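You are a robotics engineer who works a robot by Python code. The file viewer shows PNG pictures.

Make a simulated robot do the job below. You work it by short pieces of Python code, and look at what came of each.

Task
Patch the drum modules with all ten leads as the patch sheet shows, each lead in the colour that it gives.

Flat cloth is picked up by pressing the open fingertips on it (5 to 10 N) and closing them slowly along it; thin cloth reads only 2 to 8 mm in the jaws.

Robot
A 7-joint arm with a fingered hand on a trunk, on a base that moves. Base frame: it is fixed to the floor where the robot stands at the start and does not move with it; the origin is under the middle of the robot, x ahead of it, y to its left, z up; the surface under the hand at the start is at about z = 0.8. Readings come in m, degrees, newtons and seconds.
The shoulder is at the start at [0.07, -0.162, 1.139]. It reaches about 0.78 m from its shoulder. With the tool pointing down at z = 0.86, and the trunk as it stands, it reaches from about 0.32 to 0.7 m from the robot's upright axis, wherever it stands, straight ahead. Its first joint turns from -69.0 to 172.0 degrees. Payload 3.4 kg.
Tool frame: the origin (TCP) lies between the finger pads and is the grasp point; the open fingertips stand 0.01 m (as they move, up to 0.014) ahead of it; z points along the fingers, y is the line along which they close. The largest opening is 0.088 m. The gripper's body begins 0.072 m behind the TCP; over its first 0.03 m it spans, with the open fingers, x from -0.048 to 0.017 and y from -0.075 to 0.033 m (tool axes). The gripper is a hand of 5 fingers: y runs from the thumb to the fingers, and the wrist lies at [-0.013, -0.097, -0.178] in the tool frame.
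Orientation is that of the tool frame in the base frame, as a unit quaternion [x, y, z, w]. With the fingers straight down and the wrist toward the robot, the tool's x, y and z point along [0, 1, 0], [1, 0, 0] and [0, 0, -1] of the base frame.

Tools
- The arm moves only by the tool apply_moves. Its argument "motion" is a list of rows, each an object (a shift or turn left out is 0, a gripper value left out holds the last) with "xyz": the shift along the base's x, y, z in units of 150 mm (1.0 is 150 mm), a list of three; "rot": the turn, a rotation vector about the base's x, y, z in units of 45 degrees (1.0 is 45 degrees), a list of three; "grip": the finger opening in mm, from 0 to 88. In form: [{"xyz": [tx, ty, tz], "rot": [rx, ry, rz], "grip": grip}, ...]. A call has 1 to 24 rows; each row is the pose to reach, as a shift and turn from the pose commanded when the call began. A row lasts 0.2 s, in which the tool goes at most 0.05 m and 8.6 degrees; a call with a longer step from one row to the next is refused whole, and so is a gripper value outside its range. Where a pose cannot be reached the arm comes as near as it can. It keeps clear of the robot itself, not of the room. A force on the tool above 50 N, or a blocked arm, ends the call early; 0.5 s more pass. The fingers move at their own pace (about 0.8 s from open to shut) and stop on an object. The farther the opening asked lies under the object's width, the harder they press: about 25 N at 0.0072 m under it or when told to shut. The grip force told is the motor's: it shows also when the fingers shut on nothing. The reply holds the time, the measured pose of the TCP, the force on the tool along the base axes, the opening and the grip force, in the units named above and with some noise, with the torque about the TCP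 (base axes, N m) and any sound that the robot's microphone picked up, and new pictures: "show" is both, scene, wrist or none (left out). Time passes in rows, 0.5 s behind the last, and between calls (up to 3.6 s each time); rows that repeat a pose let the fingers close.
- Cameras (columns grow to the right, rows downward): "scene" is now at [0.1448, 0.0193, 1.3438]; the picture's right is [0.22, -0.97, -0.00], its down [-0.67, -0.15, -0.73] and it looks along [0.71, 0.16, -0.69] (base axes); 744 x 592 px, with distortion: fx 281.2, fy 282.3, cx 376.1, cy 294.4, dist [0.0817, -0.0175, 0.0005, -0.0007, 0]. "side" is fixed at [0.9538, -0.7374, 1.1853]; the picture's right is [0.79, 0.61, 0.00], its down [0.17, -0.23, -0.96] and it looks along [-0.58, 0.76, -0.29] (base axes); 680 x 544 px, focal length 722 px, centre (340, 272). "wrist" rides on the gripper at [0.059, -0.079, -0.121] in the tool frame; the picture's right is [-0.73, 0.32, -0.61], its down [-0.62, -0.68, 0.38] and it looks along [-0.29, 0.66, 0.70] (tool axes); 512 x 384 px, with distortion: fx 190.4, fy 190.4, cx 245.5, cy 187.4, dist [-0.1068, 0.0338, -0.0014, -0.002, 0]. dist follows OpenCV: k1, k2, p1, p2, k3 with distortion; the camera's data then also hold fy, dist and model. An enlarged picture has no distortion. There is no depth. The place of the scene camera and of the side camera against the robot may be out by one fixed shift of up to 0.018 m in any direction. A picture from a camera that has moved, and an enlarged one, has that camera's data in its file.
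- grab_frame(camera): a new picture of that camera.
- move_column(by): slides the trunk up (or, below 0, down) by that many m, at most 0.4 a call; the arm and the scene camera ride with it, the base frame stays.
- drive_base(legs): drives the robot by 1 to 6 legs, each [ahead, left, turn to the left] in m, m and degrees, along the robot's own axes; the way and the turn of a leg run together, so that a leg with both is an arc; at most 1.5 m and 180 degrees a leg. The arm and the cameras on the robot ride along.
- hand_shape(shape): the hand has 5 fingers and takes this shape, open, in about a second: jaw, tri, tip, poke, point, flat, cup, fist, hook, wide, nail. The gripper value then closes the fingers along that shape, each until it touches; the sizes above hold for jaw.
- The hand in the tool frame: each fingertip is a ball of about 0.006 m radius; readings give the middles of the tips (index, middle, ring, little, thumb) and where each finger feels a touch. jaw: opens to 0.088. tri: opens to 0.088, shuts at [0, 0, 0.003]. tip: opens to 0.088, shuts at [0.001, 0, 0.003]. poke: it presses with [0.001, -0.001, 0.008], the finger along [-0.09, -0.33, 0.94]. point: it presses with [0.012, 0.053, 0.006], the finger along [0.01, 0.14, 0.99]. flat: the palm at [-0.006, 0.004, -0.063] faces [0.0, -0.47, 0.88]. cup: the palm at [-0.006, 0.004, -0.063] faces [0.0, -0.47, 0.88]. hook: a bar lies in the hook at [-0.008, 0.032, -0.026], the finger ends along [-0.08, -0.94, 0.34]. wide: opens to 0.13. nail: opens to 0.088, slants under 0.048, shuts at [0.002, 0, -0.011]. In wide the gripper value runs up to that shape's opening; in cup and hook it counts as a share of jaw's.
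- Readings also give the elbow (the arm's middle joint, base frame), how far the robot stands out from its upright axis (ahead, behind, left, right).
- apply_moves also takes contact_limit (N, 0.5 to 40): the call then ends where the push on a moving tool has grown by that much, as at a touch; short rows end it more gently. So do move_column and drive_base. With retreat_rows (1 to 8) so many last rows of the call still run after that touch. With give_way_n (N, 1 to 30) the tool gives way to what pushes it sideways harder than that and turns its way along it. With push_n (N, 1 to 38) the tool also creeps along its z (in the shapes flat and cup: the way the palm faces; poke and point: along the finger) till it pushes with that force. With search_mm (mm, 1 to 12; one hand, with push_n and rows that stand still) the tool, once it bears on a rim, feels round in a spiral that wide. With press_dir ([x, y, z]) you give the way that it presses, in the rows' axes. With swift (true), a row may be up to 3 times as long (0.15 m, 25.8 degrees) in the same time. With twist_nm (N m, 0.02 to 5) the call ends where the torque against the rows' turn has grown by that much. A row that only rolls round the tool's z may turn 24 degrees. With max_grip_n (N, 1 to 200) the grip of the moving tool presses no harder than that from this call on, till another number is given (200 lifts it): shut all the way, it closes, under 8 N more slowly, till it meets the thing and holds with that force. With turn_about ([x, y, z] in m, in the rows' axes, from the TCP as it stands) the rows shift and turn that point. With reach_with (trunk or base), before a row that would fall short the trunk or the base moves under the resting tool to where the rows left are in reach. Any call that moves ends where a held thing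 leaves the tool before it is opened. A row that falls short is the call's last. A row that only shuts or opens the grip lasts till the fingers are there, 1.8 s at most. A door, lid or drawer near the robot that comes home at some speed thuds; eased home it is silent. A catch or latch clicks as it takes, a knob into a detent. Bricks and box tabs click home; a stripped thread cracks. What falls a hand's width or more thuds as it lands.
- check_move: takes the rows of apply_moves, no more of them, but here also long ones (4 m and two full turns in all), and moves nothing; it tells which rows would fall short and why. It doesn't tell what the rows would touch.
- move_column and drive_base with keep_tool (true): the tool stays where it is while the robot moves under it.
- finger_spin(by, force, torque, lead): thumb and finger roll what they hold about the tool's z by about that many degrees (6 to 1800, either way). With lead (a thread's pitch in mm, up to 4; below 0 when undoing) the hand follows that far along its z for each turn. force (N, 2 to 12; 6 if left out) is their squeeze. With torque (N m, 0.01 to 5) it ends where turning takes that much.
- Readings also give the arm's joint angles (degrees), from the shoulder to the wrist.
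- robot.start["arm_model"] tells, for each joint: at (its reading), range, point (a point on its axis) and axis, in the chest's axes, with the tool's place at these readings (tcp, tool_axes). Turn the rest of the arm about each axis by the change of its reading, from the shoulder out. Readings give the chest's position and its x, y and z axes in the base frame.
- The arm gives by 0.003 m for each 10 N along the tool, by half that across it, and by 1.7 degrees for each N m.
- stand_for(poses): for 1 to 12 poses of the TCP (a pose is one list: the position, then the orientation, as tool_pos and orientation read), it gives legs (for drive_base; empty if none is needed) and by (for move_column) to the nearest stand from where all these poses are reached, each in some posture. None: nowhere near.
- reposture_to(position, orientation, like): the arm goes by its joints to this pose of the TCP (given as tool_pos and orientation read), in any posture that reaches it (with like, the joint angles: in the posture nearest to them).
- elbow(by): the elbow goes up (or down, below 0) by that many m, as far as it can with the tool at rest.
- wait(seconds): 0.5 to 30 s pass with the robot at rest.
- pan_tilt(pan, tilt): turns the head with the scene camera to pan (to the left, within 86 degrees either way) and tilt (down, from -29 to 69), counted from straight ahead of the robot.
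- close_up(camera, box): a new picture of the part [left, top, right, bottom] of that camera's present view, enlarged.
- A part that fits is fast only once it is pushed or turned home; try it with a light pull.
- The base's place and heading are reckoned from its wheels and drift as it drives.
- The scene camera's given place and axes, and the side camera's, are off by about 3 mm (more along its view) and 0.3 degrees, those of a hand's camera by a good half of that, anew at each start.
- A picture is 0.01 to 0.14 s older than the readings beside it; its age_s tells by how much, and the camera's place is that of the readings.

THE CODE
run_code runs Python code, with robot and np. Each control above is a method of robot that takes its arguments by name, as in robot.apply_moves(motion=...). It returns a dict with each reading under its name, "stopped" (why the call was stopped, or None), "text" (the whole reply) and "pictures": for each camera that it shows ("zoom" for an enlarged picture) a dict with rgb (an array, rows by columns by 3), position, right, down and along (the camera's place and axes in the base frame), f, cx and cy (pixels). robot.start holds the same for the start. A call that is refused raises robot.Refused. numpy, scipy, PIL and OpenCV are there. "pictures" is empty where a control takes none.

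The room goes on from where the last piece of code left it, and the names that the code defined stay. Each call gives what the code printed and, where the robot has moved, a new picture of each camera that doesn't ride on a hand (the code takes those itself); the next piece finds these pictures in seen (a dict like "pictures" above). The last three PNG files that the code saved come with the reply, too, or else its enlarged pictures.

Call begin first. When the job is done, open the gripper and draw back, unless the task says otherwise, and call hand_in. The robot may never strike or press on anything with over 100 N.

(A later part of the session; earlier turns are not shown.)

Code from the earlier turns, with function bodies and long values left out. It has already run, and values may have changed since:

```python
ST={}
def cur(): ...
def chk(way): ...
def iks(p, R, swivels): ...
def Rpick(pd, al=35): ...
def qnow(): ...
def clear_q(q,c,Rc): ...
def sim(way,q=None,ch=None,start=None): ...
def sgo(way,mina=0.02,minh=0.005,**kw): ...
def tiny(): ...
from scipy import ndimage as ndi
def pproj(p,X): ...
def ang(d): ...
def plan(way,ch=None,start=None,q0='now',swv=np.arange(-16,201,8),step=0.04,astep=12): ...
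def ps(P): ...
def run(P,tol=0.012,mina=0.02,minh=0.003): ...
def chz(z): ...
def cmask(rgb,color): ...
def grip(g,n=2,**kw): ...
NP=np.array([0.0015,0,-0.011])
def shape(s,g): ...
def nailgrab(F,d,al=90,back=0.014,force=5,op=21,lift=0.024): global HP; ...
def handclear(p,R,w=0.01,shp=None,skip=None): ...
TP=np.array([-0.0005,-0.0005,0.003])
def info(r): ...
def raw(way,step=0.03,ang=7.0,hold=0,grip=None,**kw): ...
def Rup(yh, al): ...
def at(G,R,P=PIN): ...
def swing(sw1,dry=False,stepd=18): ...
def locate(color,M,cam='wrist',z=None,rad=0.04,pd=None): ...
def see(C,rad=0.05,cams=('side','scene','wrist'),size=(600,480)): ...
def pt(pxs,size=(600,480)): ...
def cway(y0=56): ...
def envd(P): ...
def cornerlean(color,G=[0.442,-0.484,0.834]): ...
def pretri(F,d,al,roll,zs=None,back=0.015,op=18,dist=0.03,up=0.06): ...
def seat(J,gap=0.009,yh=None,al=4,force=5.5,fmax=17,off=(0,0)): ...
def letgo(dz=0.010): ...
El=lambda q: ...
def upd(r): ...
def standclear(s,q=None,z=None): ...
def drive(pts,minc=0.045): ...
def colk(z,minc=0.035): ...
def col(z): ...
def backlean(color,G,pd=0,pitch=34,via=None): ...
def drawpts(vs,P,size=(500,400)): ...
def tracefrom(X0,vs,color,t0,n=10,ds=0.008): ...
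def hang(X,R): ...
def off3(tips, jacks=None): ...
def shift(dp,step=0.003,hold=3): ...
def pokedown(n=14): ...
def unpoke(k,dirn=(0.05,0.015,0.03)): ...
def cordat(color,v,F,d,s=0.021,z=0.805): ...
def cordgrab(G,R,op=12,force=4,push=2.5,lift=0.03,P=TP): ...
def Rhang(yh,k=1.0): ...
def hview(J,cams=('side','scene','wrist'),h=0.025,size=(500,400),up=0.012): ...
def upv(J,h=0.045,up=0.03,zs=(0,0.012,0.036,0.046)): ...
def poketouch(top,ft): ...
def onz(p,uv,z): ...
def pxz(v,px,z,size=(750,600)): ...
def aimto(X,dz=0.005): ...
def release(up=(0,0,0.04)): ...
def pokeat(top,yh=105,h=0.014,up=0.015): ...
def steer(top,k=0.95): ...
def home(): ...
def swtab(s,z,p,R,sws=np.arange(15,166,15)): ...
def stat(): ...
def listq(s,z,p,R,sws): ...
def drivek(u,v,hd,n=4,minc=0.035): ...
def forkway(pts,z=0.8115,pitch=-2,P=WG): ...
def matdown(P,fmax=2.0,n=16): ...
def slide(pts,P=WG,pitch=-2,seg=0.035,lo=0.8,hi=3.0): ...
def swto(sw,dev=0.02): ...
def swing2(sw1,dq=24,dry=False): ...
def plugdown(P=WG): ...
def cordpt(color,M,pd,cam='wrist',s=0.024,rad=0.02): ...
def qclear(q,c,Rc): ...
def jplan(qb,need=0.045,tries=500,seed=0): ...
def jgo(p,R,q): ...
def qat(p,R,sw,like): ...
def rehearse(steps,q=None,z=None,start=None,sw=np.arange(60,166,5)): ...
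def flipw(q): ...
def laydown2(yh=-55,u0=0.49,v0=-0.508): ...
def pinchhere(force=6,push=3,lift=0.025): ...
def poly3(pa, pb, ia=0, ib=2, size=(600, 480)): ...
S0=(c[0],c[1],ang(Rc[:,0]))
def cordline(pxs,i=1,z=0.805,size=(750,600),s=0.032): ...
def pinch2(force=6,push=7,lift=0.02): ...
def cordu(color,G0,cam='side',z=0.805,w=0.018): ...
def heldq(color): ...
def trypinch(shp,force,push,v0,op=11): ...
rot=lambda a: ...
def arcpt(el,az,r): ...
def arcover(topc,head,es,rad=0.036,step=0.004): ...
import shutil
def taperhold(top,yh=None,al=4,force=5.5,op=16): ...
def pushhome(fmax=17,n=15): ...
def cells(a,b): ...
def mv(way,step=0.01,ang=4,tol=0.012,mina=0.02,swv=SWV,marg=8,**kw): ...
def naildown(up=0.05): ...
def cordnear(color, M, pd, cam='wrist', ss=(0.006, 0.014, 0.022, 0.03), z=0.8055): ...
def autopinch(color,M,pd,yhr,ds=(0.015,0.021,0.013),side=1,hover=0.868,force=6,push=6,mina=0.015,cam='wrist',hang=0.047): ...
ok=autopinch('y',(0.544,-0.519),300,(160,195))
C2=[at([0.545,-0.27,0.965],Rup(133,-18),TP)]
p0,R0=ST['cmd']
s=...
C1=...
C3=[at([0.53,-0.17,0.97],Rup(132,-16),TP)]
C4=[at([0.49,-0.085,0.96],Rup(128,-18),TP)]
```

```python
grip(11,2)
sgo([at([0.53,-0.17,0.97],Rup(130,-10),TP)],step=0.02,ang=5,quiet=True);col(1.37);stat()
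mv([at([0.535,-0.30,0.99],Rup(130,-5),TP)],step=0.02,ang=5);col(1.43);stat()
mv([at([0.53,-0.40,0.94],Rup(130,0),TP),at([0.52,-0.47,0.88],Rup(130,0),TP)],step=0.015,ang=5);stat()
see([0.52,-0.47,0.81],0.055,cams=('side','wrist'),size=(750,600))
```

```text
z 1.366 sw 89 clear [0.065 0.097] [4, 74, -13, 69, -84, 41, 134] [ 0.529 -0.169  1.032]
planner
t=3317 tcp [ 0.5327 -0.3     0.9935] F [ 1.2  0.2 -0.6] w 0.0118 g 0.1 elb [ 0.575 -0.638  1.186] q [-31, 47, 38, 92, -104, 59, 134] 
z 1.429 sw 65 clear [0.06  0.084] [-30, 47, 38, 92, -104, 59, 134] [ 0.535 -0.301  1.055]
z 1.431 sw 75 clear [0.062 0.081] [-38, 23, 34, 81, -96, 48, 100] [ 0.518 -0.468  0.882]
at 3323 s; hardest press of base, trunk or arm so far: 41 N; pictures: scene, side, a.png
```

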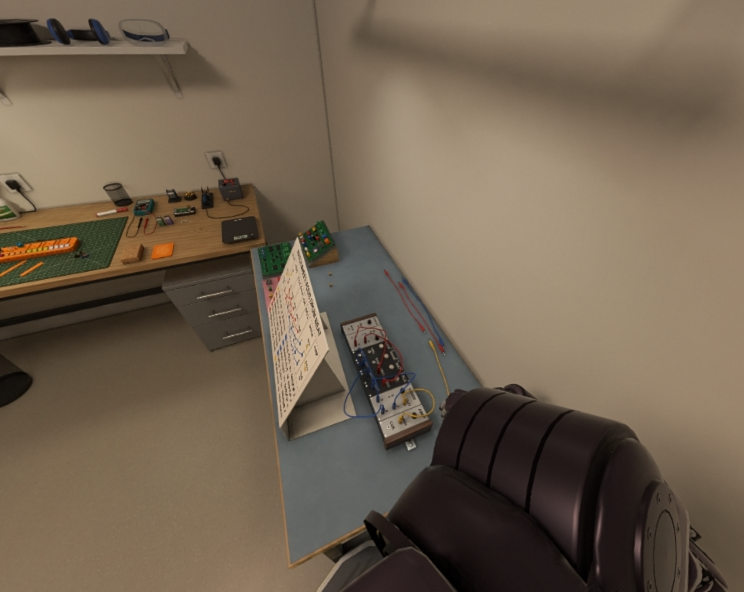

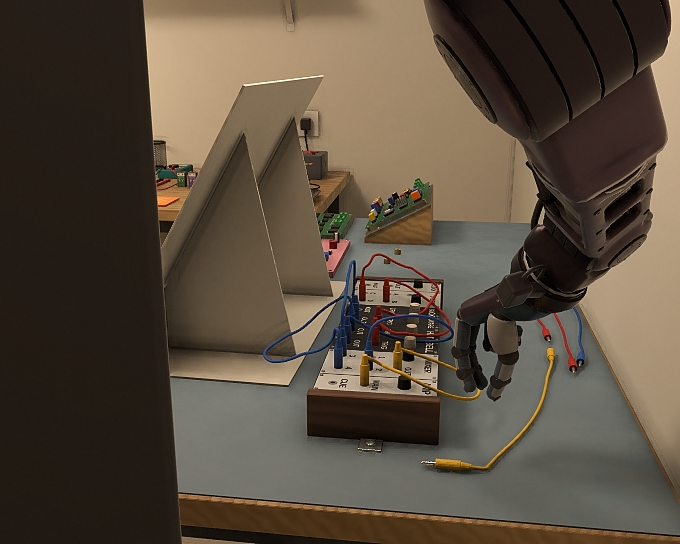

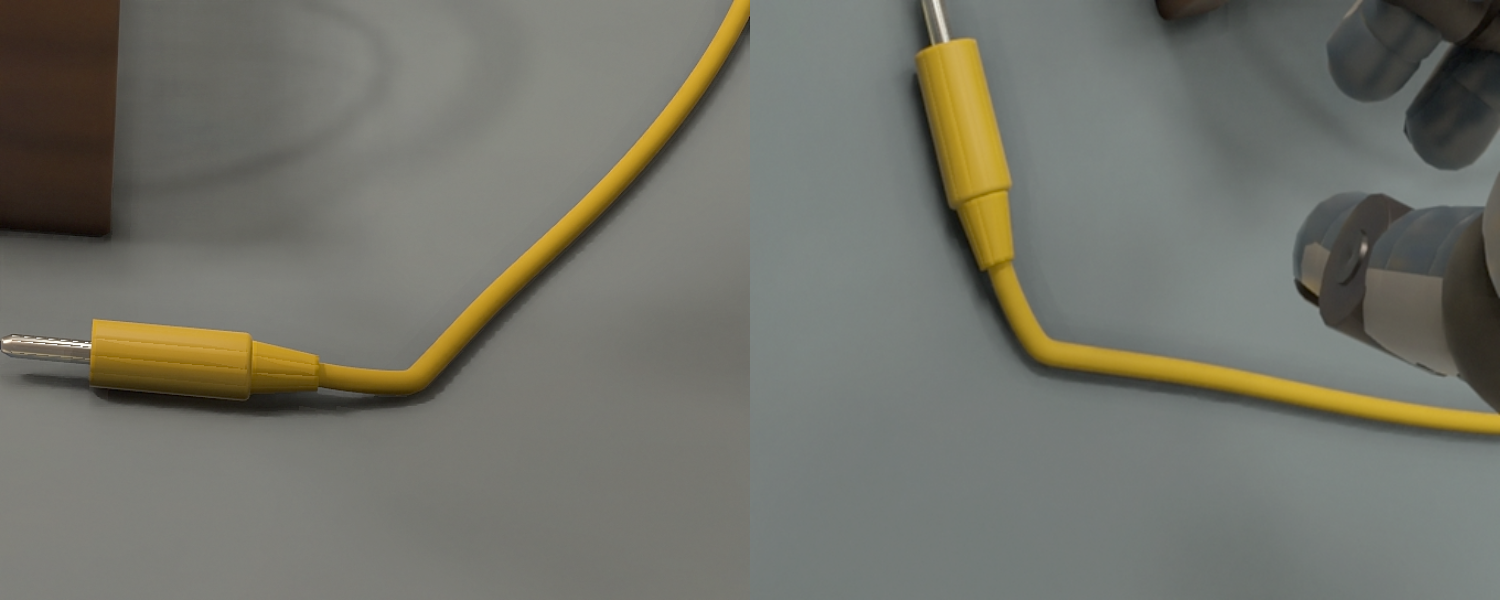

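```python
def autopinch(color,M,pd,yhr,ds=(0.015,0.021,0.013),side=1,hover=0.868,force=6,push=6,mina=0.015,cam='wrist',hang=0.04,op=13):
    for dd_ in ds:
        grip(op,2)
        Tq,d,Cn,e=cordnear(color,M,pd,cam=cam);ss=np.array([0.006,0.014,0.022,0.030])[:len(Cn)];assert len(Cn)>=3 and e<0.9,(Cn,e)
        f=lambda s:np.array([np.interp(s,ss,Cn[:,0]),np.interp(s,ss,Cn[:,1])]);G=(f(dd_-0.007)+f(dd_)+f(dd_+0.007))/3
        hd=ang(np.r_[f(dd_+0.008)-f(dd_-0.008),0]);mid=(yhr[0]+yhr[1])/2
        yh=float(np.clip(mid+(hd+90*side-mid+180)%360-180,*yhr));R=Rup(yh,0);hc=[h for h in handclear(*at([*G,0.811],R,TP),op/1e3,'tri') if h[1]!='mat'][0]
        print('try d',dd_,'G',G.round(4),'cable %.0f yh %.0f'%(hd,yh),hc);assert hc[0]>2
        sgo([at([*G,0.84],R,TP),at([*G,0.8155],R,TP)],step=0.008,ang=3,minh=-0.003,mina=mina,hold=1,quiet=True,contact_limit=4)
        pinch2(force=force,push=push,lift=0.025);a=heldq(color);b=0
        if a>100:
            p,_=ST['cmd'];raw([(p+[0,0,hang],R)],step=0.007,hold=2);b=heldq(color)
        print('near tips',a,b)
        if b>100: return True
        M=(Tq+0.022*d)[:2];pd=ang(d);grip(op,2);sgo([at([*G,hover],R,TP)],step=0.008,quiet=True,mina=mina,hold=2)
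    return False
def setdown(z=0.822,back=0.025):
    # lower the hanging plug so that it lies outward (+x) again
    p,R=ST['cmd'];X=p+R@TP;h=R[:,0]*[1,1,0]
    raw([at([*(X+0.0*h)[:2],0.866],R,TP),at([*(X-0.6*back*h)[:2],0.848],R,TP),at([*(X-back*h)[:2],z],R,TP)],step=0.005,hold=2,contact_limit=4)
ok=autopinch('y',(0.488,-0.485),172,(95,135));print(ok)
if ok:
    see(cur()[0]+[-0.01,0,-0.025],0.05,cams=('side','wrist'),size=(750,600));shutil.copy('a.png','b.png')
    setdown(back=0.015);print(heldq('y'));grip(5,2)
see(cur()[0]+[-0.012,0,-0.006],0.04,cams=('side','wrist'),size=(750,600));stat()
```

```text
plug mid [ 0.4871 -0.4894  0.807 ] ang 177.9 err 0.27
try d 0.015 G [ 0.5225 -0.484 ] cable 42 yh 132 (21.2, 'cheek', [-9, 31, -23])
touch [ 0.5212 -0.4829  0.8101] True
w 0.0124 g 0.0 F [0.5 0.6 4.7] tips [[7.3, 13.4, 3.5], [-7.4, 12.1, 2.2], [-0.3, -13.2, 3.0]] touch [None, None, [3.2, -15.0, 9.9]]  
[ 0.5222 -0.4837  0.8103]
w 0.0000 g 6.4 F [1.7 0.5 7. ] tips [[5.9, -2.6, 2.2], [-7.0, -0.1, 3.3], [-0.3, -4.3, 3.1]] touch [None, [-9.3, -1.6, 10.9], [3.1, -6.5, 6.9]]  
[ 0.5215 -0.4833  0.8103]
w 0.0000 g 6.2 F [ 0.4  0.2 -0.4] tips [[6.5, 0.6, 2.7], [-7.0, 1.1, 2.8], [0.9, -0.4, 1.9]] touch [None, None, None]  
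near tips 0 0
plug mid [ 0.4907 -0.4952  0.807 ] ang 163.2 err 0.31
Traceback (most recent call last):
  File "code620", line 21, in <module>
    ok=autopinch('y',(0.488,-0.485),172,(95,135));print(ok)
  File "code620", line 4, in autopinch
    Tq,d,Cn,e=cordnear(color,M,pd,cam=cam);ss=np.array([0.006,0.014,0.022,0.030])[:len(Cn)];assert len(Cn)>=3 and e<0.9,(Cn,e)
                                                                                                   ^^^^^^^^^^^^^^^^^^^^
AssertionError: (array([], dtype=float64), 0.3143941293322544)
at 3338 s; hardest press of base, trunk or arm so far: 41 N; pictures: scene, side, 4676_zoom.png, 4683_zoom.png, 4689_zoom.png
```

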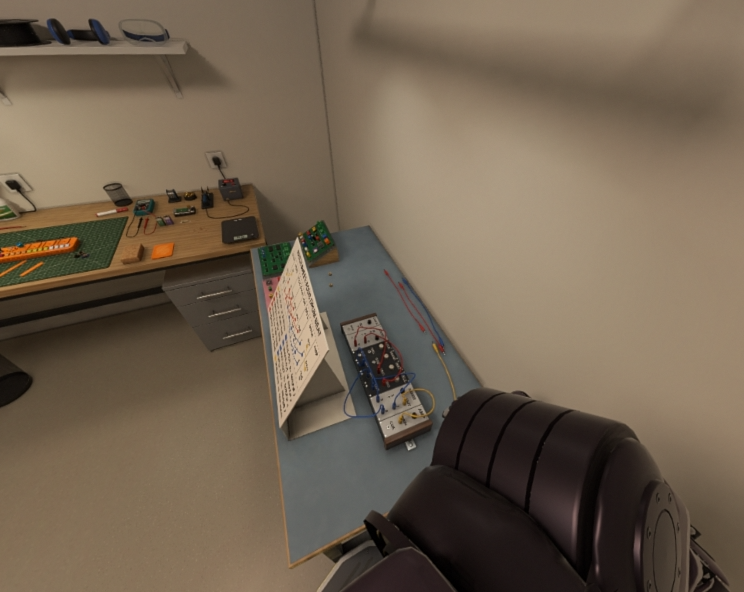

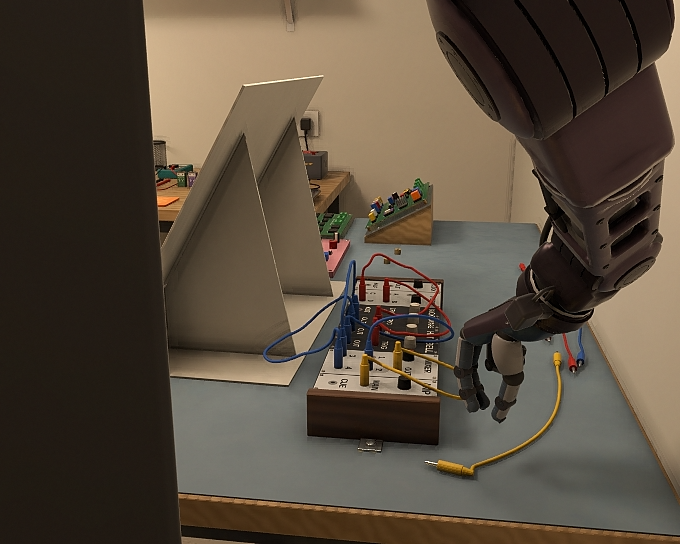

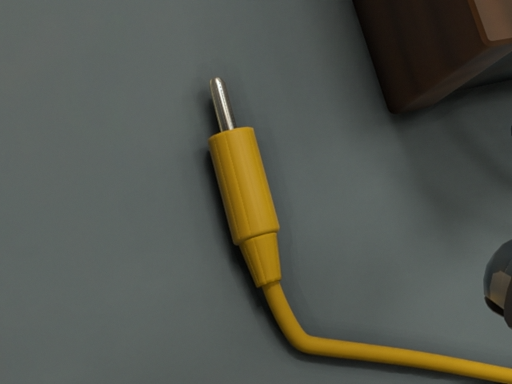

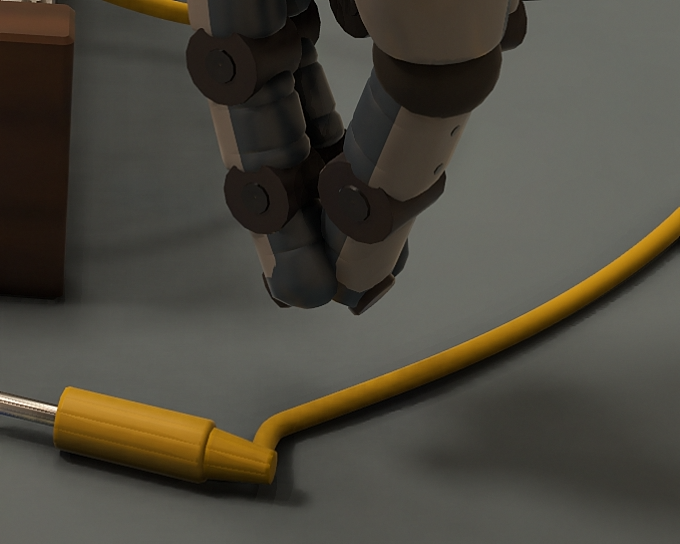

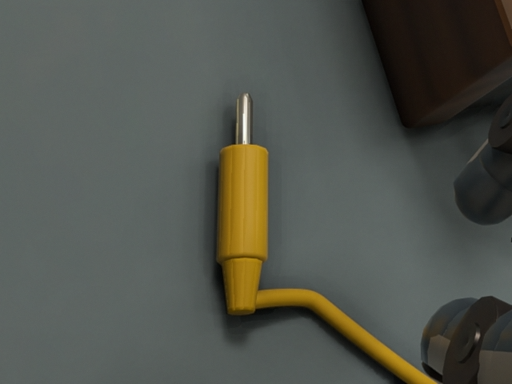

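```python
see([0.522,-0.485,0.808],0.032,cams=('side','wrist'),size=(750,600))
def trace3(color,px0,ia=1,ib=0,size=(750,600)):
    # 3D points for clicked pixels of view ia: the height at which the other view's mask is hit best
    va,vb=ST['vs'][ia],ST['vs'][ib];dt=ndi.distance_transform_edt(cmask(vb['rgb'],color));out=[]
    for q in px0:
        zs=np.arange(0.802,0.83,0.0003);P_=np.array([pxz(va,(q[0]%size[0],q[1]),z,size) for z in zs]);uv=pproj(vb,P_);s=ndi.map_coordinates(dt,[uv[:,1],uv[:,0]],order=1)
        out.append(P_[s.argmax()]);print(out[-1].round(4),round(float(s.max()),1))
    return np.array(out)
```

```text
at 3342 s; hardest press of base, trunk or arm so far: 41 N; pictures: a.png
```

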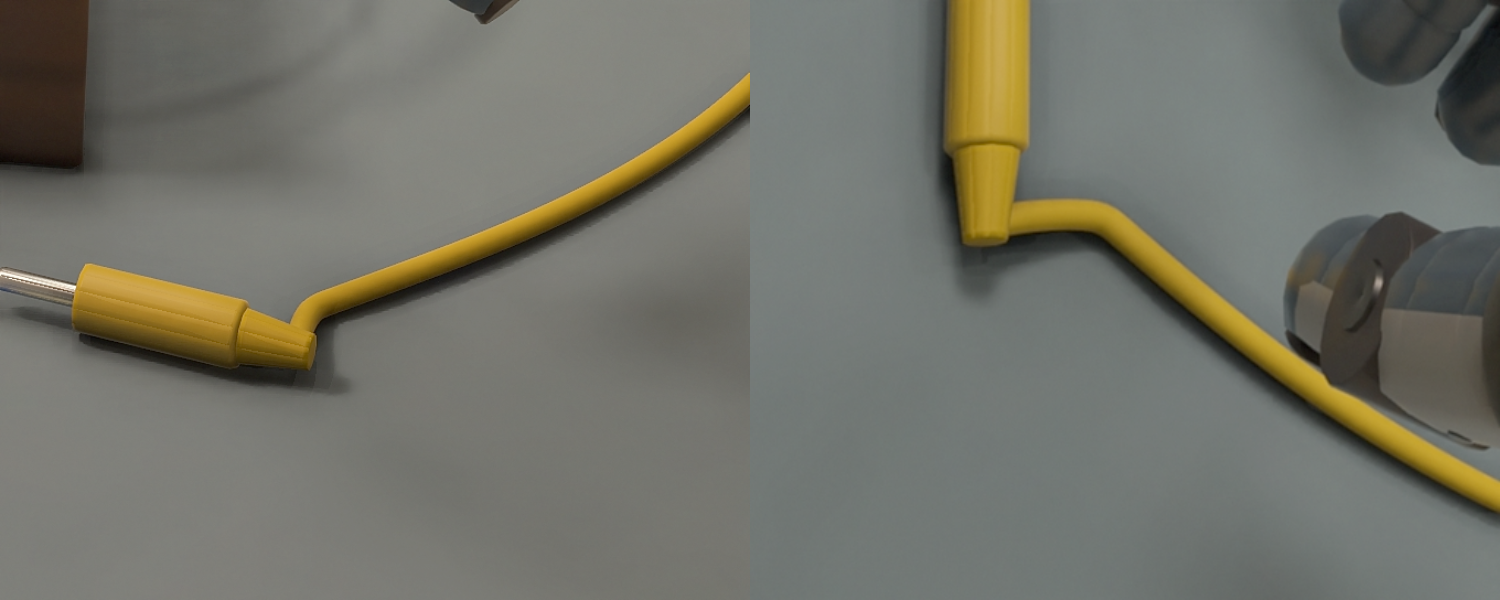

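```python
F,d,e,v=locate('y',np.array([0.4907,-0.4952,0.807]),'wrist',pd=163);G=F-0.014*d;y0=ang(d)-90;print(G,y0,handclear(*at(G,Rup(y0,0),NP),0.021,'nail'))
print(np.abs(Rpick(ang(d),-90)-Rup(y0,0)).max())
A=[at([0.515,-0.50,0.88],Rup(110,0),NP),at(G+[0,0,0.06],Rup(y0,0),NP)];A2=[at(G,Rup(y0,0),NP)]
C1=[at(G+[0,0,0.07],Rup(y0,0),NP),at([0.545,-0.45,0.91],Rup(75,0),NP),at([0.555,-0.32,0.92],Rup(72,0),NP)]
C2=[at([0.55,-0.20,0.93],Rup(68,0),NP)];C3=[at([0.51,-0.085,0.93],Rup(62,0),NP),at([0.39,-0.066,0.915],Rup(58,0),NP),at([0.39,-0.068,0.856],Rup(58,0),NP)]
rehearse([A,A2,C1,1.37,C2,1.29,C3],sw=np.arange(40,166,5))
print(handclear(*C3[-1],0.021,'nail'))
print('sw      ',' '.join('%6d'%s for s in np.arange(15,166,15)))
for nm,(p_,R_) in {'cheeklay':at([0.455,-0.047,0.868],Rup(90,0),NP),'cheekpinch':at([0.492,-0.047,0.854],Rup(90,0),TP),'farpinch':at([0.60,-0.225,0.811],Rup(0,0),TP)}.items():
    print(nm)
    for z in (1.20,1.24,1.28): print('  ',z,swtab(S0,z,p_,R_))
tiny()
```

```text
plug mid [ 0.4908 -0.495   0.807 ] ang 163.2 err 0.32
[ 0.4927 -0.4956  0.807 ] 73.22079568950102 [(-2.3, 'mat', [2, 14, -10]), (16.2, 'cheek', [4, 41, -25]), (19.3, 'case', [4, 41, -25])]
6.123233995736766e-17
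  sim {'q': array([ -28.,   -9.,   49.,   94., -150.,   34.,  159.]), 'arm': 0.064, 'hand': 0.062, 'marg': 13, 'err': 0.0, 'jump': 9, 'sw': 43} 
  plan {'ok': True, 'cost': 4.1, 'arm': 0.054, 'hand': 0.062, 'self': 0.087, 'marg': 14, 'jump': 21, 'q0': array([-46.,  31.,  19.,  81., -81.,  26., 105.]), 'q1': array([-46.,  41., -11.,  94., -31., -36., 106.])}
  sim {'q': array([ -25.,   -3.,   44.,   75., -143.,   21.,  154.]), 'arm': 0.129, 'hand': 0.024, 'marg': 16, 'err': 0.0, 'jump': 10, 'sw': 48} 
  plan {'ok': True, 'cost': 11.5, 'arm': 0.163, 'hand': 0.024, 'self': -0.017, 'marg': 1, 'jump': 12, 'q0': array([ -31.,   -2.,   39.,   85., -154.,   24.,  171.]), 'q1': array([ -27.,   -0.,   39.,   75., -148.,   18.,  164.])}
  sim {'q': array([  -6.,   12.,   52.,   79., -160.,   50.,  167.]), 'arm': 0.114, 'hand': 0.035, 'marg': 4, 'err': 0.0, 'jump': 8, 'sw': 18} 
  plan {'ok': True, 'cost': 38.4, 'arm': 0.064, 'hand': 0.043, 'self': 0.102, 'marg': 15, 'jump': 108, 'q0': array([-41.,  40., -14.,  87., -35., -33., 110.]), 'q1': array([-27.,  52.,  -2.,  79.,  15., -30.,  66.])}
trunk 1.37 [-38.  56.  11.  93.  21. -38.  63.] sw 95
  sim {'q': array([ -0.,  57., -10.,  68.,  32., -42.,  50.]), 'arm': 0.055, 'hand': 0.098, 'marg': 34, 'err': 0.0, 'jump': 8, 'sw': 80} 
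  plan {'ok': True, 'cost': 0.7, 'arm': 0.065, 'hand': 0.098, 'self': 0.155, 'marg': 36, 'jump': 10, 'q0': array([-29.,  53.,  10.,  88.,  25., -42.,  54.]), 'q1': array([ -1.,  52.,  -1.,  68.,  30., -45.,  43.])}
trunk 1.29 [-10.  64.   3.  83.  37. -53.  50.] sw 79
  sim {'q': array([ 53.,  27., -26.,  13.,   8., -40.,  54.]), 'arm': 0.05, 'hand': 0.035, 'marg': 11, 'err': 0.0057, 'jump': 17, 'sw': 41} 
  plan {'ok': False, 'cost': 1000000000.0, 'why': 'no solution at row 9/10 [ 0.3913 -0.0688  0.845 ]'}
Traceback (most recent call last):
  File "code622", line 6, in <module>
    rehearse([A,A2,C1,1.37,C2,1.29,C3],sw=np.arange(40,166,5))
    ~~~~~~~~^^^^^^^^^^^^^^^^^^^^^^^^^^^^^^^^^^^^^^^^^^^^^^^^^^
  File "code426", line 13, in rehearse
    q=np.radians(s['q']) if s['err']<0.001 and s['marg']>=6 and s['jump']<30 else P['qs'][-1];pose=st[-1]
                                                                                  ~^^^^^^
KeyError: 'qs'
at 3345 s; hardest press of base, trunk or arm so far: 41 N; pictures: 4695_zoom.png
```

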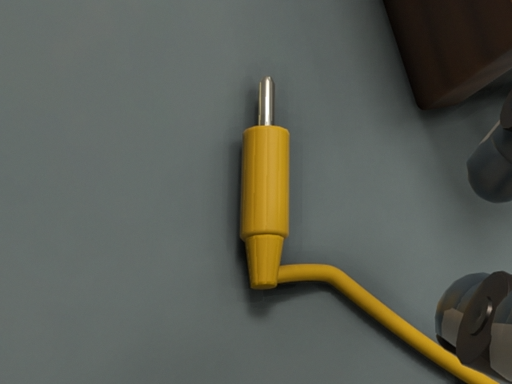

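```python
shape('nail',21);P=plan(A,swv=np.arange(70,166,5));print(ps(P));run(P,tol=0.02);stat()
C2=[at([0.55,-0.20,0.93],Rup(68,0),NP)];C3=[at([0.51,-0.085,0.93],Rup(62,0),NP)];C4=[at([0.39,-0.066,0.915],Rup(58,0),NP),at([0.39,-0.068,0.856],Rup(58,0),NP)]
try: rehearse([A2,C1,1.37,C2,1.30,C3,1.23,C4],sw=np.arange(60,166,5))
except Exception as ex: print(ex)
print(handclear(*C4[-1],0.021,'nail'))
print('sw      ',' '.join('%6d'%s for s in np.arange(15,166,15)))
for nm,(p_,R_) in {'cheeklay':at([0.455,-0.047,0.868],Rup(90,0),NP),'cheekpinch':at([0.492,-0.047,0.854],Rup(90,0),TP),'farpinch':at([0.60,-0.225,0.811],Rup(0,0),TP)}.items():
    print(nm)
    for z in (1.20,1.24,1.28): print('  ',z,swtab(S0,z,p_,R_))
tiny()
```

```text
{'ok': True, 'cost': 4.1, 'arm': 0.054, 'hand': 0.062, 'self': 0.087, 'marg': 14, 'jump': 21, 'q0': array([-46.,  31.,  19.,  81., -81.,  26., 105.]), 'q1': array([-46.,  41., -11.,  94., -31., -36., 106.])}
t=3352 tcp [ 0.4935 -0.4956  0.8571] F [ 0.6 -0.1  0.4] w 0.0209 g 0.1 elb [ 0.564 -0.727  1.243] q [-46, 38, -8, 94, -30, -35, 102] 
z 1.429 sw 122 clear [0.082 0.062] [-46, 38, -8, 94, -30, -35, 102] [ 0.493 -0.496  0.857]
  sim {'q': array([-36.,  30.,  -8.,  75., -40., -24., 105.]), 'arm': 0.094, 'hand': 0.024, 'marg': 23, 'err': 0.0, 'jump': 7, 'sw': 113} 
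  plan {'ok': True, 'cost': 0.4, 'arm': 0.097, 'hand': 0.024, 'self': 0.085, 'marg': 25, 'jump': 10, 'q0': array([-41.,  36., -10.,  85., -35., -31., 106.]), 'q1': array([-36.,  31., -10.,  75., -41., -25., 108.])}
  sim {'q': array([-23.,  63., -21.,  79.,   5., -28.,  93.]), 'arm': 0.043, 'hand': 0.035, 'marg': 14, 'err': 0.0, 'jump': 8, 'sw': 114} 
  plan {'ok': True, 'cost': 1.8, 'arm': 0.064, 'hand': 0.043, 'self': 0.088, 'marg': 15, 'jump': 12, 'q0': array([-42.,  33.,  -6.,  87., -32., -29.,  98.]), 'q1': array([-27.,  52.,  -2.,  79.,  15., -30.,  65.])}
trunk 1.37 [-41.  69.  -2.  93.  13. -34.  88.] sw 115
  sim {'q': array([  4.,  64., -25.,  68.,  34., -37.,  61.]), 'arm': 0.043, 'hand': 0.098, 'marg': 34, 'err': 0.0, 'jump': 9, 'sw': 93} 
  plan {'ok': True, 'cost': 1.5, 'arm': 0.05, 'hand': 0.098, 'self': 0.172, 'marg': 35, 'jump': 18, 'q0': array([-31.,  63.,   1.,  88.,  22., -37.,  70.]), 'q1': array([ -1.,  57., -10.,  68.,  32., -42.,  50.])}
trunk 1.3 [ -7.  71. -11.  81.  39. -46.  61.] sw 93
  sim {'q': array([ 39.,  49., -24.,  42.,  30., -51.,  40.]), 'arm': 0.079, 'hand': 0.11, 'marg': 28, 'err': 0.0, 'jump': 12, 'sw': 58} 
  plan {'ok': True, 'cost': 1.2, 'arm': 0.083, 'hand': 0.112, 'self': 0.16, 'marg': 28, 'jump': 14, 'q0': array([  7.,  67., -18.,  75.,  39., -49.,  56.]), 'q1': array([ 39.,  49., -26.,  42.,  31., -50.,  41.])}
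trunk 1.23 [ 39.  55. -22.  56.  32. -63.  42.] sw 58
  sim {'q': array([ 46.,  37., -30.,  43.,  16., -60.,  57.]), 'arm': 0.063, 'hand': 0.033, 'marg': 10, 'err': 0.0, 'jump': 6, 'sw': 51} 
  plan {'ok': True, 'cost': 1.2, 'arm': 0.08, 'hand': 0.033, 'self': 0.149, 'marg': 14, 'jump': 11, 'q0': array([ 44.,  55., -33.,  57.,  34., -63.,  50.]), 'q1': array([ 52.,  41., -51.,  43.,  29., -57.,  65.])}
[(-1.6, 'cheek', [3, 28, -11]), (1.7, 'case', [2, 14, -10]), (9.7, 'knob', [-26, 21, -27])]
sw           15     30     45     60     75     90    105    120    135    150    165
cheeklay
   1.2 130/16 136/16 141/16 144/16 145/16 143/16 140/16 135/16 129/16 120/ 1   --  
   1.24   --     --     --     --     --     --     --     --     --     --     --  
   1.28   --     --     --     --     --     --     --     --     --     --     --  
cheekpinch
   1.2   --     --     --     --     --     --     --     --     --     --     --  
   1.24   --     --     --     --     --     --     --     --     --     --     --  
   1.28   --     --     --     --     --     --     --     --     --     --     --  
farpinch
   1.2   --     --     --     --     --     --    98/ 3 106/10 121/11   --     --  
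   1.24   --     --     --     --     --   114/ 2 116/ 8 120/14 123/21 124/ 1   --  
   1.28 107/ 6 108/ 4 109/ 3 111/ 4 114/ 6 116/ 9 119/14 121/19 122/24 124/12   --
at 3352 s; hardest press of base, trunk or arm so far: 41 N; pictures: scene, side, t.png
```

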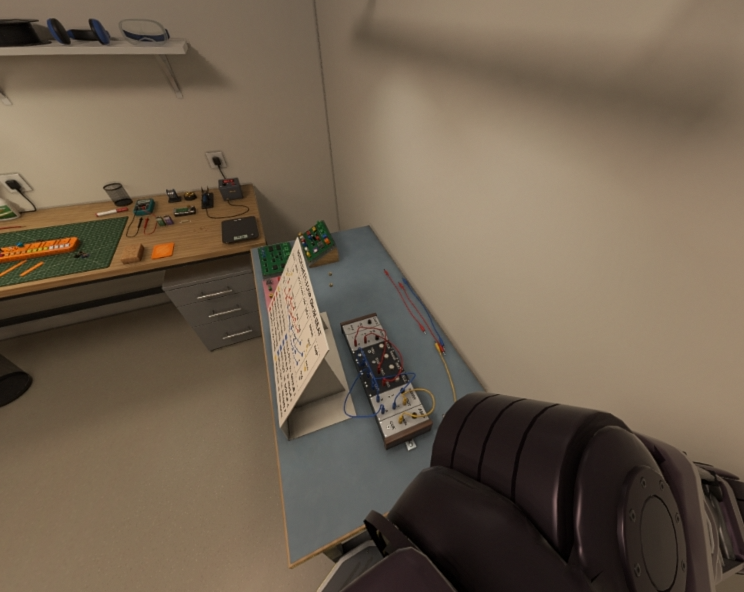

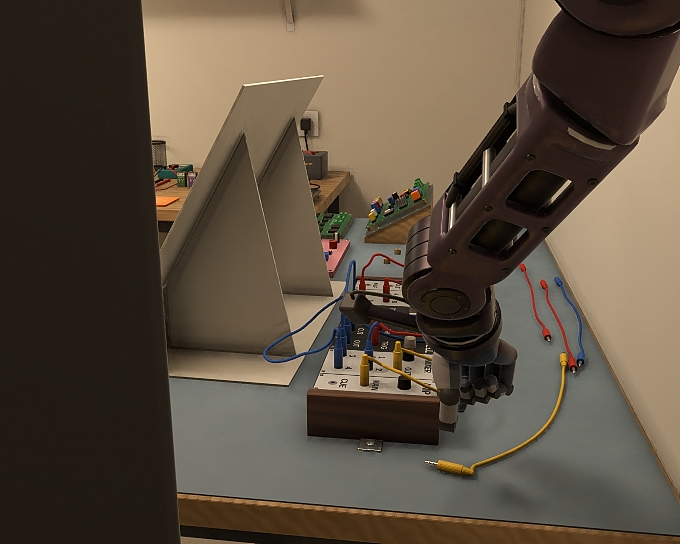

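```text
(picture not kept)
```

```python
r=nailgrab(F,d,al=-90)
def nailok(): 
    r=ST['r'];t=r.get('touch') or [None]*5;assert r['grip_width']>0.0008 and t[0] is not None,'plug gone';print('w %.4f'%r['grip_width'],end=' ')
C1=[at(G+[0.005,-0.005,0.08],Rup(y0,0),NP),at([0.545,-0.45,0.915],Rup(75,0),NP),at([0.555,-0.32,0.925],Rup(72,0),NP)]
mv(C1,step=0.012);nailok();colk(1.37);stat();mv(C2,step=0.012);nailok();colk(1.30);stat();mv(C3,step=0.012);nailok();colk(1.23);stat()
mv([at([0.39,-0.066,0.915],Rup(58,0),NP),at([0.387,-0.074,0.868],Rup(58,0),NP)],step=0.008,hold=2,contact_limit=4);nailok();stat()
see([0.43,-0.09,0.87],0.09)
```

```text
touch [ 0.4915 -0.4942  0.8095] True
w 0.0066 g 5.2 F [-0.4  0.3 -0.6] tips [[2.9, 7.6, -11.2], [1.6, -11.6, -11.8]] touch [[2.0, 3.1, -11.3], [1.5, -6.8, -10.6]]  
w 0.0061 Traceback (most recent call last):
  File "code624", line 5, in <module>
    mv(C1,step=0.012);nailok();colk(1.37);stat();mv(C2,step=0.012);nailok();colk(1.30);stat();mv(C3,step=0.012);nailok();colk(1.23);stat()
                               ~~~~^^^^^^
  File "code281", line 28, in colk
    assert cl and min(cl)>minc,('trunk move too close or out of reach',cl,sw)
           ^^^^^^^^^^^^^^^^^^^
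AssertionError: ('trunk move too close or out of reach', [np.float64(0.037330500740902765), np.float64(0.034837582190392506), np.float64(0.03411613513880967)], np.float64(113.57621298902718))
at 3365 s; hardest press of base, trunk or arm so far: 41 N; pictures: scene, side
```

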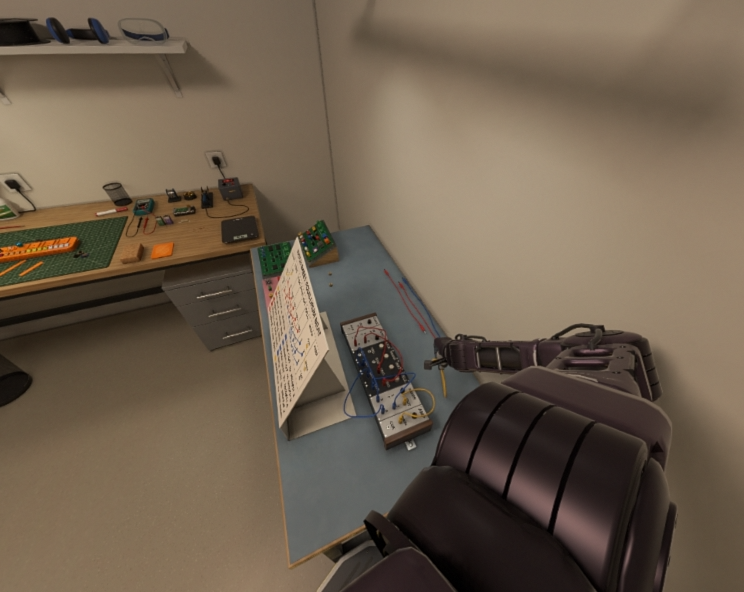

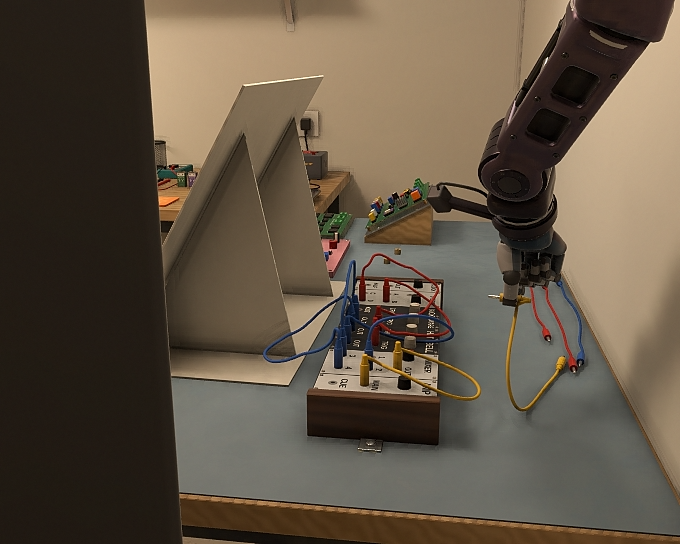

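```python
colk.__defaults__=(0.025,)
colk(1.37);stat();mv(C2,step=0.012);nailok();colk(1.30);stat();mv(C3,step=0.012);nailok();colk(1.23);stat()
mv([at([0.39,-0.066,0.915],Rup(58,0),NP),at([0.387,-0.074,0.868],Rup(58,0),NP)],step=0.008,hold=2,contact_limit=4);nailok();stat()
see([0.43,-0.09,0.87],0.09)
```

```text
z 1.371 sw 125 clear [0.034 0.097] [-42, 76, -8, 95, 8, -33, 102] [ 0.557 -0.32   0.912]
w 0.0047 z 1.311 sw 103 clear [0.06  0.101] [0, 76, -27, 81, 40, -41, 69] [ 0.552 -0.199  0.918]
w 0.0046 z 1.231 sw 68 clear [0.138 0.116] [40, 59, -31, 58, 38, -61, 47] [ 0.512 -0.086  0.918]
w 0.0043 z 1.231 sw 59 clear [0.08  0.045] [45, 41, -36, 52, 21, -65, 62] [ 0.389 -0.075  0.855]
at 3385 s; hardest press of base, trunk or arm so far: 41 N; pictures: scene, side, a.png
```

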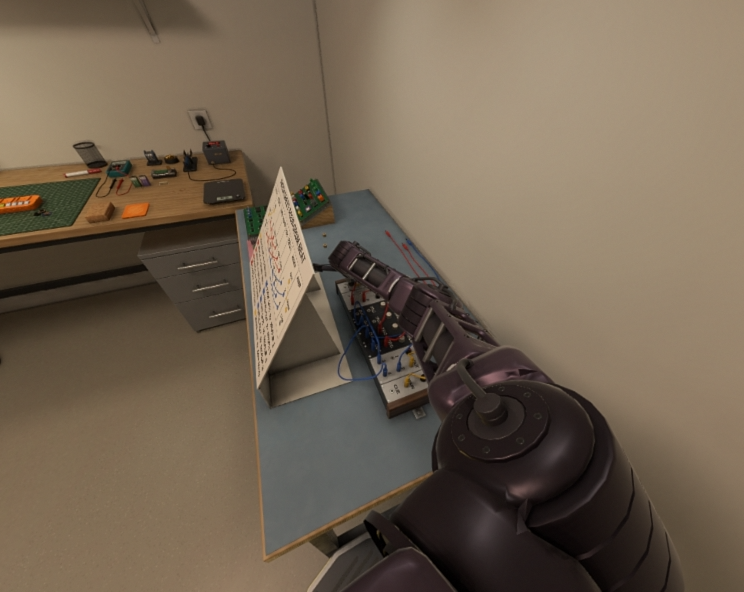

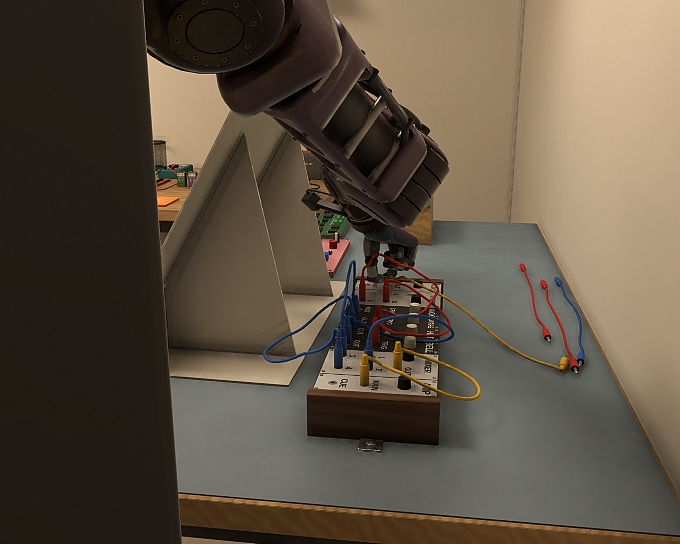

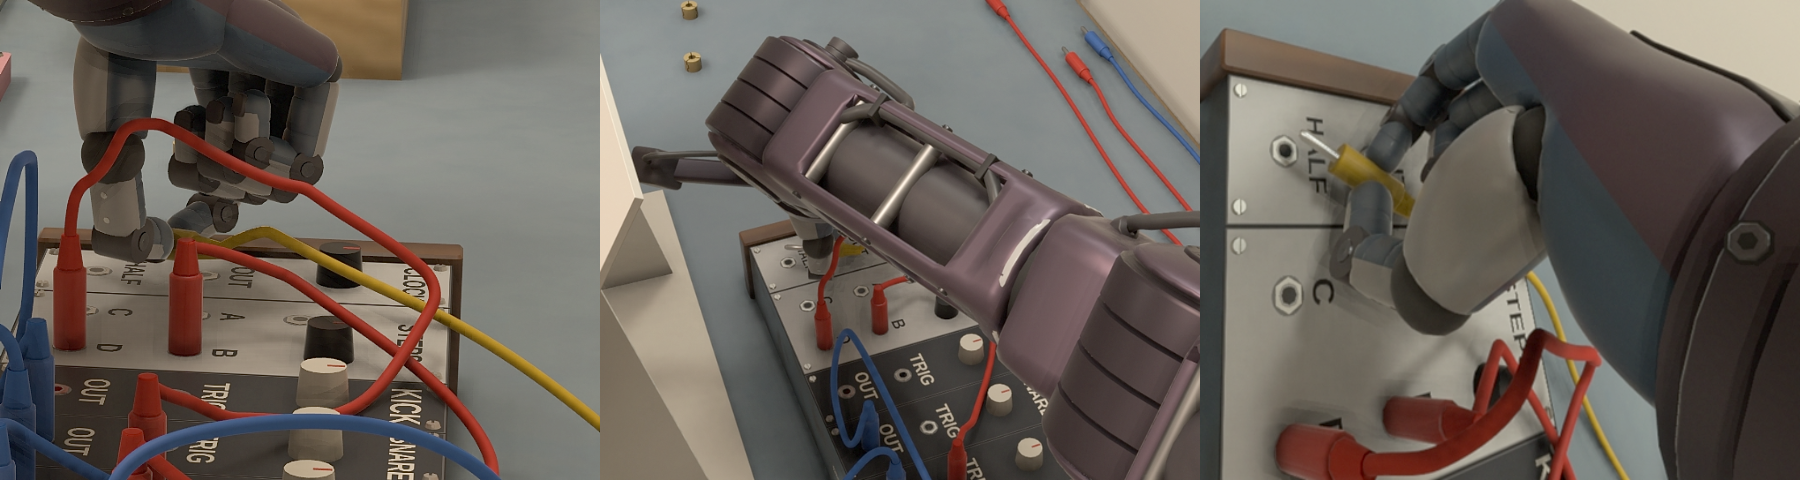

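```python
naildown(0.06);sgo([at([0.43,-0.075,0.925],Rup(85,0),TP)],step=0.012,ang=5,quiet=True);shape('tri',12);swing(105);stat()
see([0.425,-0.08,0.858],0.045)
```

```text
down [ 0.3891 -0.0755  0.8573]
t=3398 tcp [ 0.4298 -0.0747  0.9291] F [-0.2 -0.2 -0.4] w 0.0111 g 0.1 elb [ 0.502 -0.414  1.186] q [74, 64, -93, 62, 66, -41, 42] 
z 1.231 sw 102 clear [0.128 0.115] [74, 64, -93, 63, 66, -41, 42] [ 0.43  -0.075  0.929]
at 3398 s; hardest press of base, trunk or arm so far: 41 N; pictures: scene, side, a.png
```

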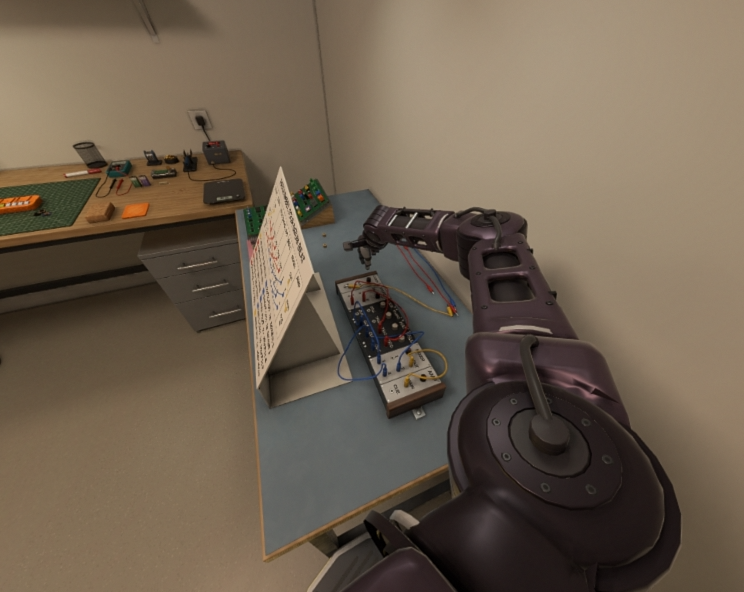

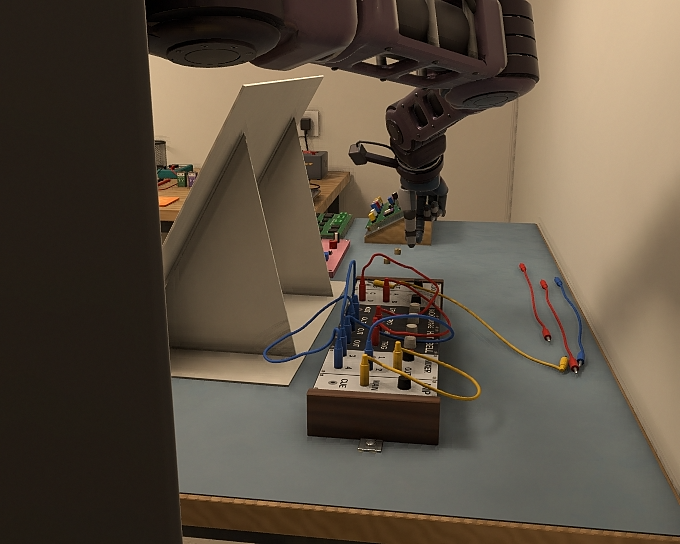

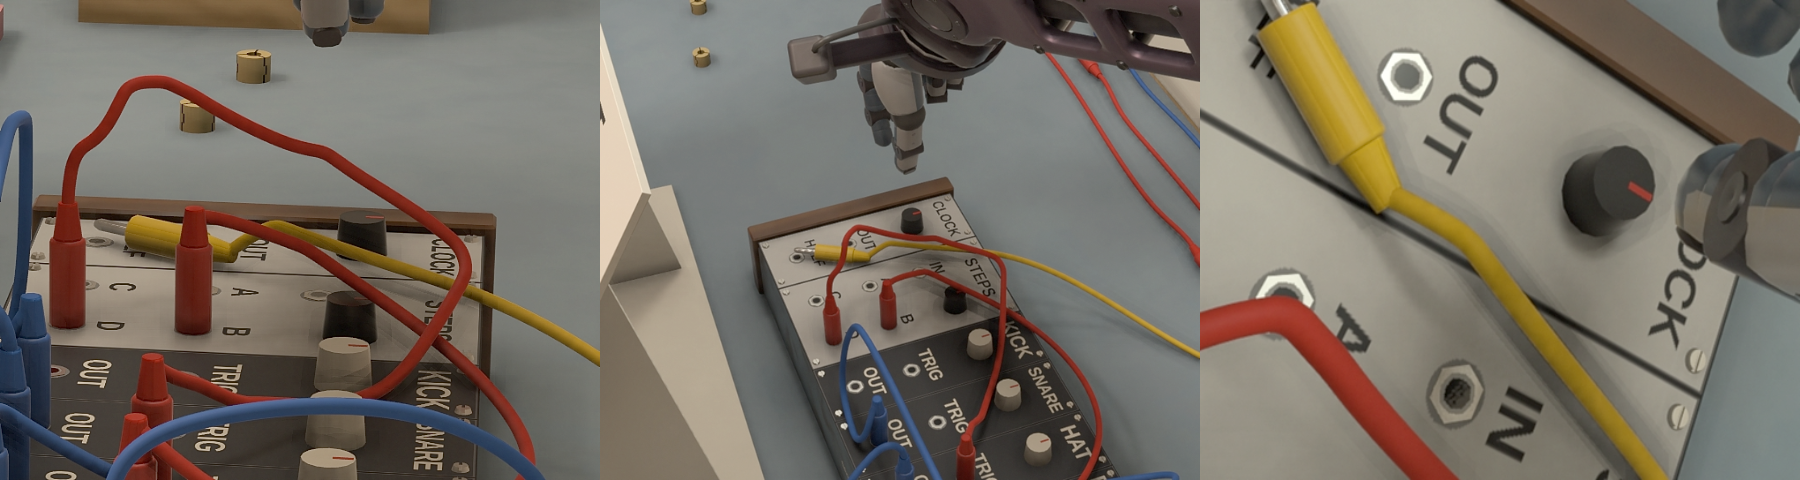

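```python
K,e=pt([(275,226),(891,243),(1472,245)]);Tq,e2=pt([(234,255),(870,257),(1388,203)]);print(K,e,Tq,e2)
X2=trace3('y',[(1520,310),(1580,385)],2,0,(600,480)) if 0 else poly3([(1520,310),(1580,385)],[(275,226),(330,243),(400,268),(470,293)],2,0)
print('red4',poly3([(858,230),(900,233),(950,242),(1000,257)],[(150,82),(200,100),(260,130),(325,150),(400,195),(450,232),(466,270)],1,0).round(3))
G=K+0.25*(X2[0]-K);G[2]=max(G[2],0.859);R=Rup(84,0);print(G,handclear(*at(G,R,TP),0.011,'tri'))
sgo([at(G+[0,0,0.04],R,TP),at(G+[0,0,0.01],R,TP)],step=0.008,hold=1,quiet=True,contact_limit=3)
r=raw([at(G,R,TP)],step=0.002,hold=2,contact_limit=2.5);info(r)
r=grip(0,6,max_grip_n=6);info(r)
sgo([at(G+[-0.01,0.005,0.03],R,TP),at([0.425,-0.07,0.925],Rup(95,0),TP)],step=0.005,ang=3,hold=6,quiet=True,contact_limit=4);info(ST['r']);stat()
see([0.42,-0.085,0.89],0.05)
```

```text
[ 0.4183 -0.0866  0.8637] [0.6 0.5 0.1] [ 0.4058 -0.0837  0.8535] [0.5 0.4 0.6]
[ 0.431  -0.0907  0.8611] [0. 0.]
[ 0.4475 -0.0952  0.8573] [0. 0.]
[ 0.3891 -0.1181  0.9109] [0. 0.]
[ 0.4139 -0.1182  0.9006] [0. 0.]
[ 0.4406 -0.129   0.894 ] [0. 0.]
[ 0.4674 -0.1389  0.8807] [0.9 0.9]
red4 [[ 0.389 -0.118  0.911]
 [ 0.414 -0.118  0.901]
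 [ 0.441 -0.129  0.894]
 [ 0.467 -0.139  0.881]]
[ 0.4214 -0.0877  0.863 ] [(5.6, 'knob', [-8, 17, -2]), (9.0, 'case', [0, -12, 3]), (21.5, 'B', [1, -23, -26])]
w 0.0111 g 0.0 F [0.8 0.9 0.9] tips [[7.0, 12.1, 3.4], [-7.0, 12.7, 2.2], [0.9, -13.2, 3.1]] touch [None, None, None]  
w 0.0000 g 6.0 F [-0.2  0.7 -0.1] tips [[6.6, 3.3, 3.7], [-7.0, 4.6, 4.7], [-0.4, -5.2, 3.7]] touch [None, None, None]  
w 0.0000 g 6.4 F [-0.7  0.2  0.2] tips [[6.6, 3.3, 3.7], [-7.0, 4.6, 4.7], [-0.4, -5.2, 3.7]] touch [None, None, None]  
z 1.231 sw 102 clear [0.139 0.118] [74, 63, -92, 58, 79, -37, 23] [ 0.425 -0.07   0.928]
at 3410 s; hardest press of base, trunk or arm so far: 41 N; pictures: scene, side, a.png
```

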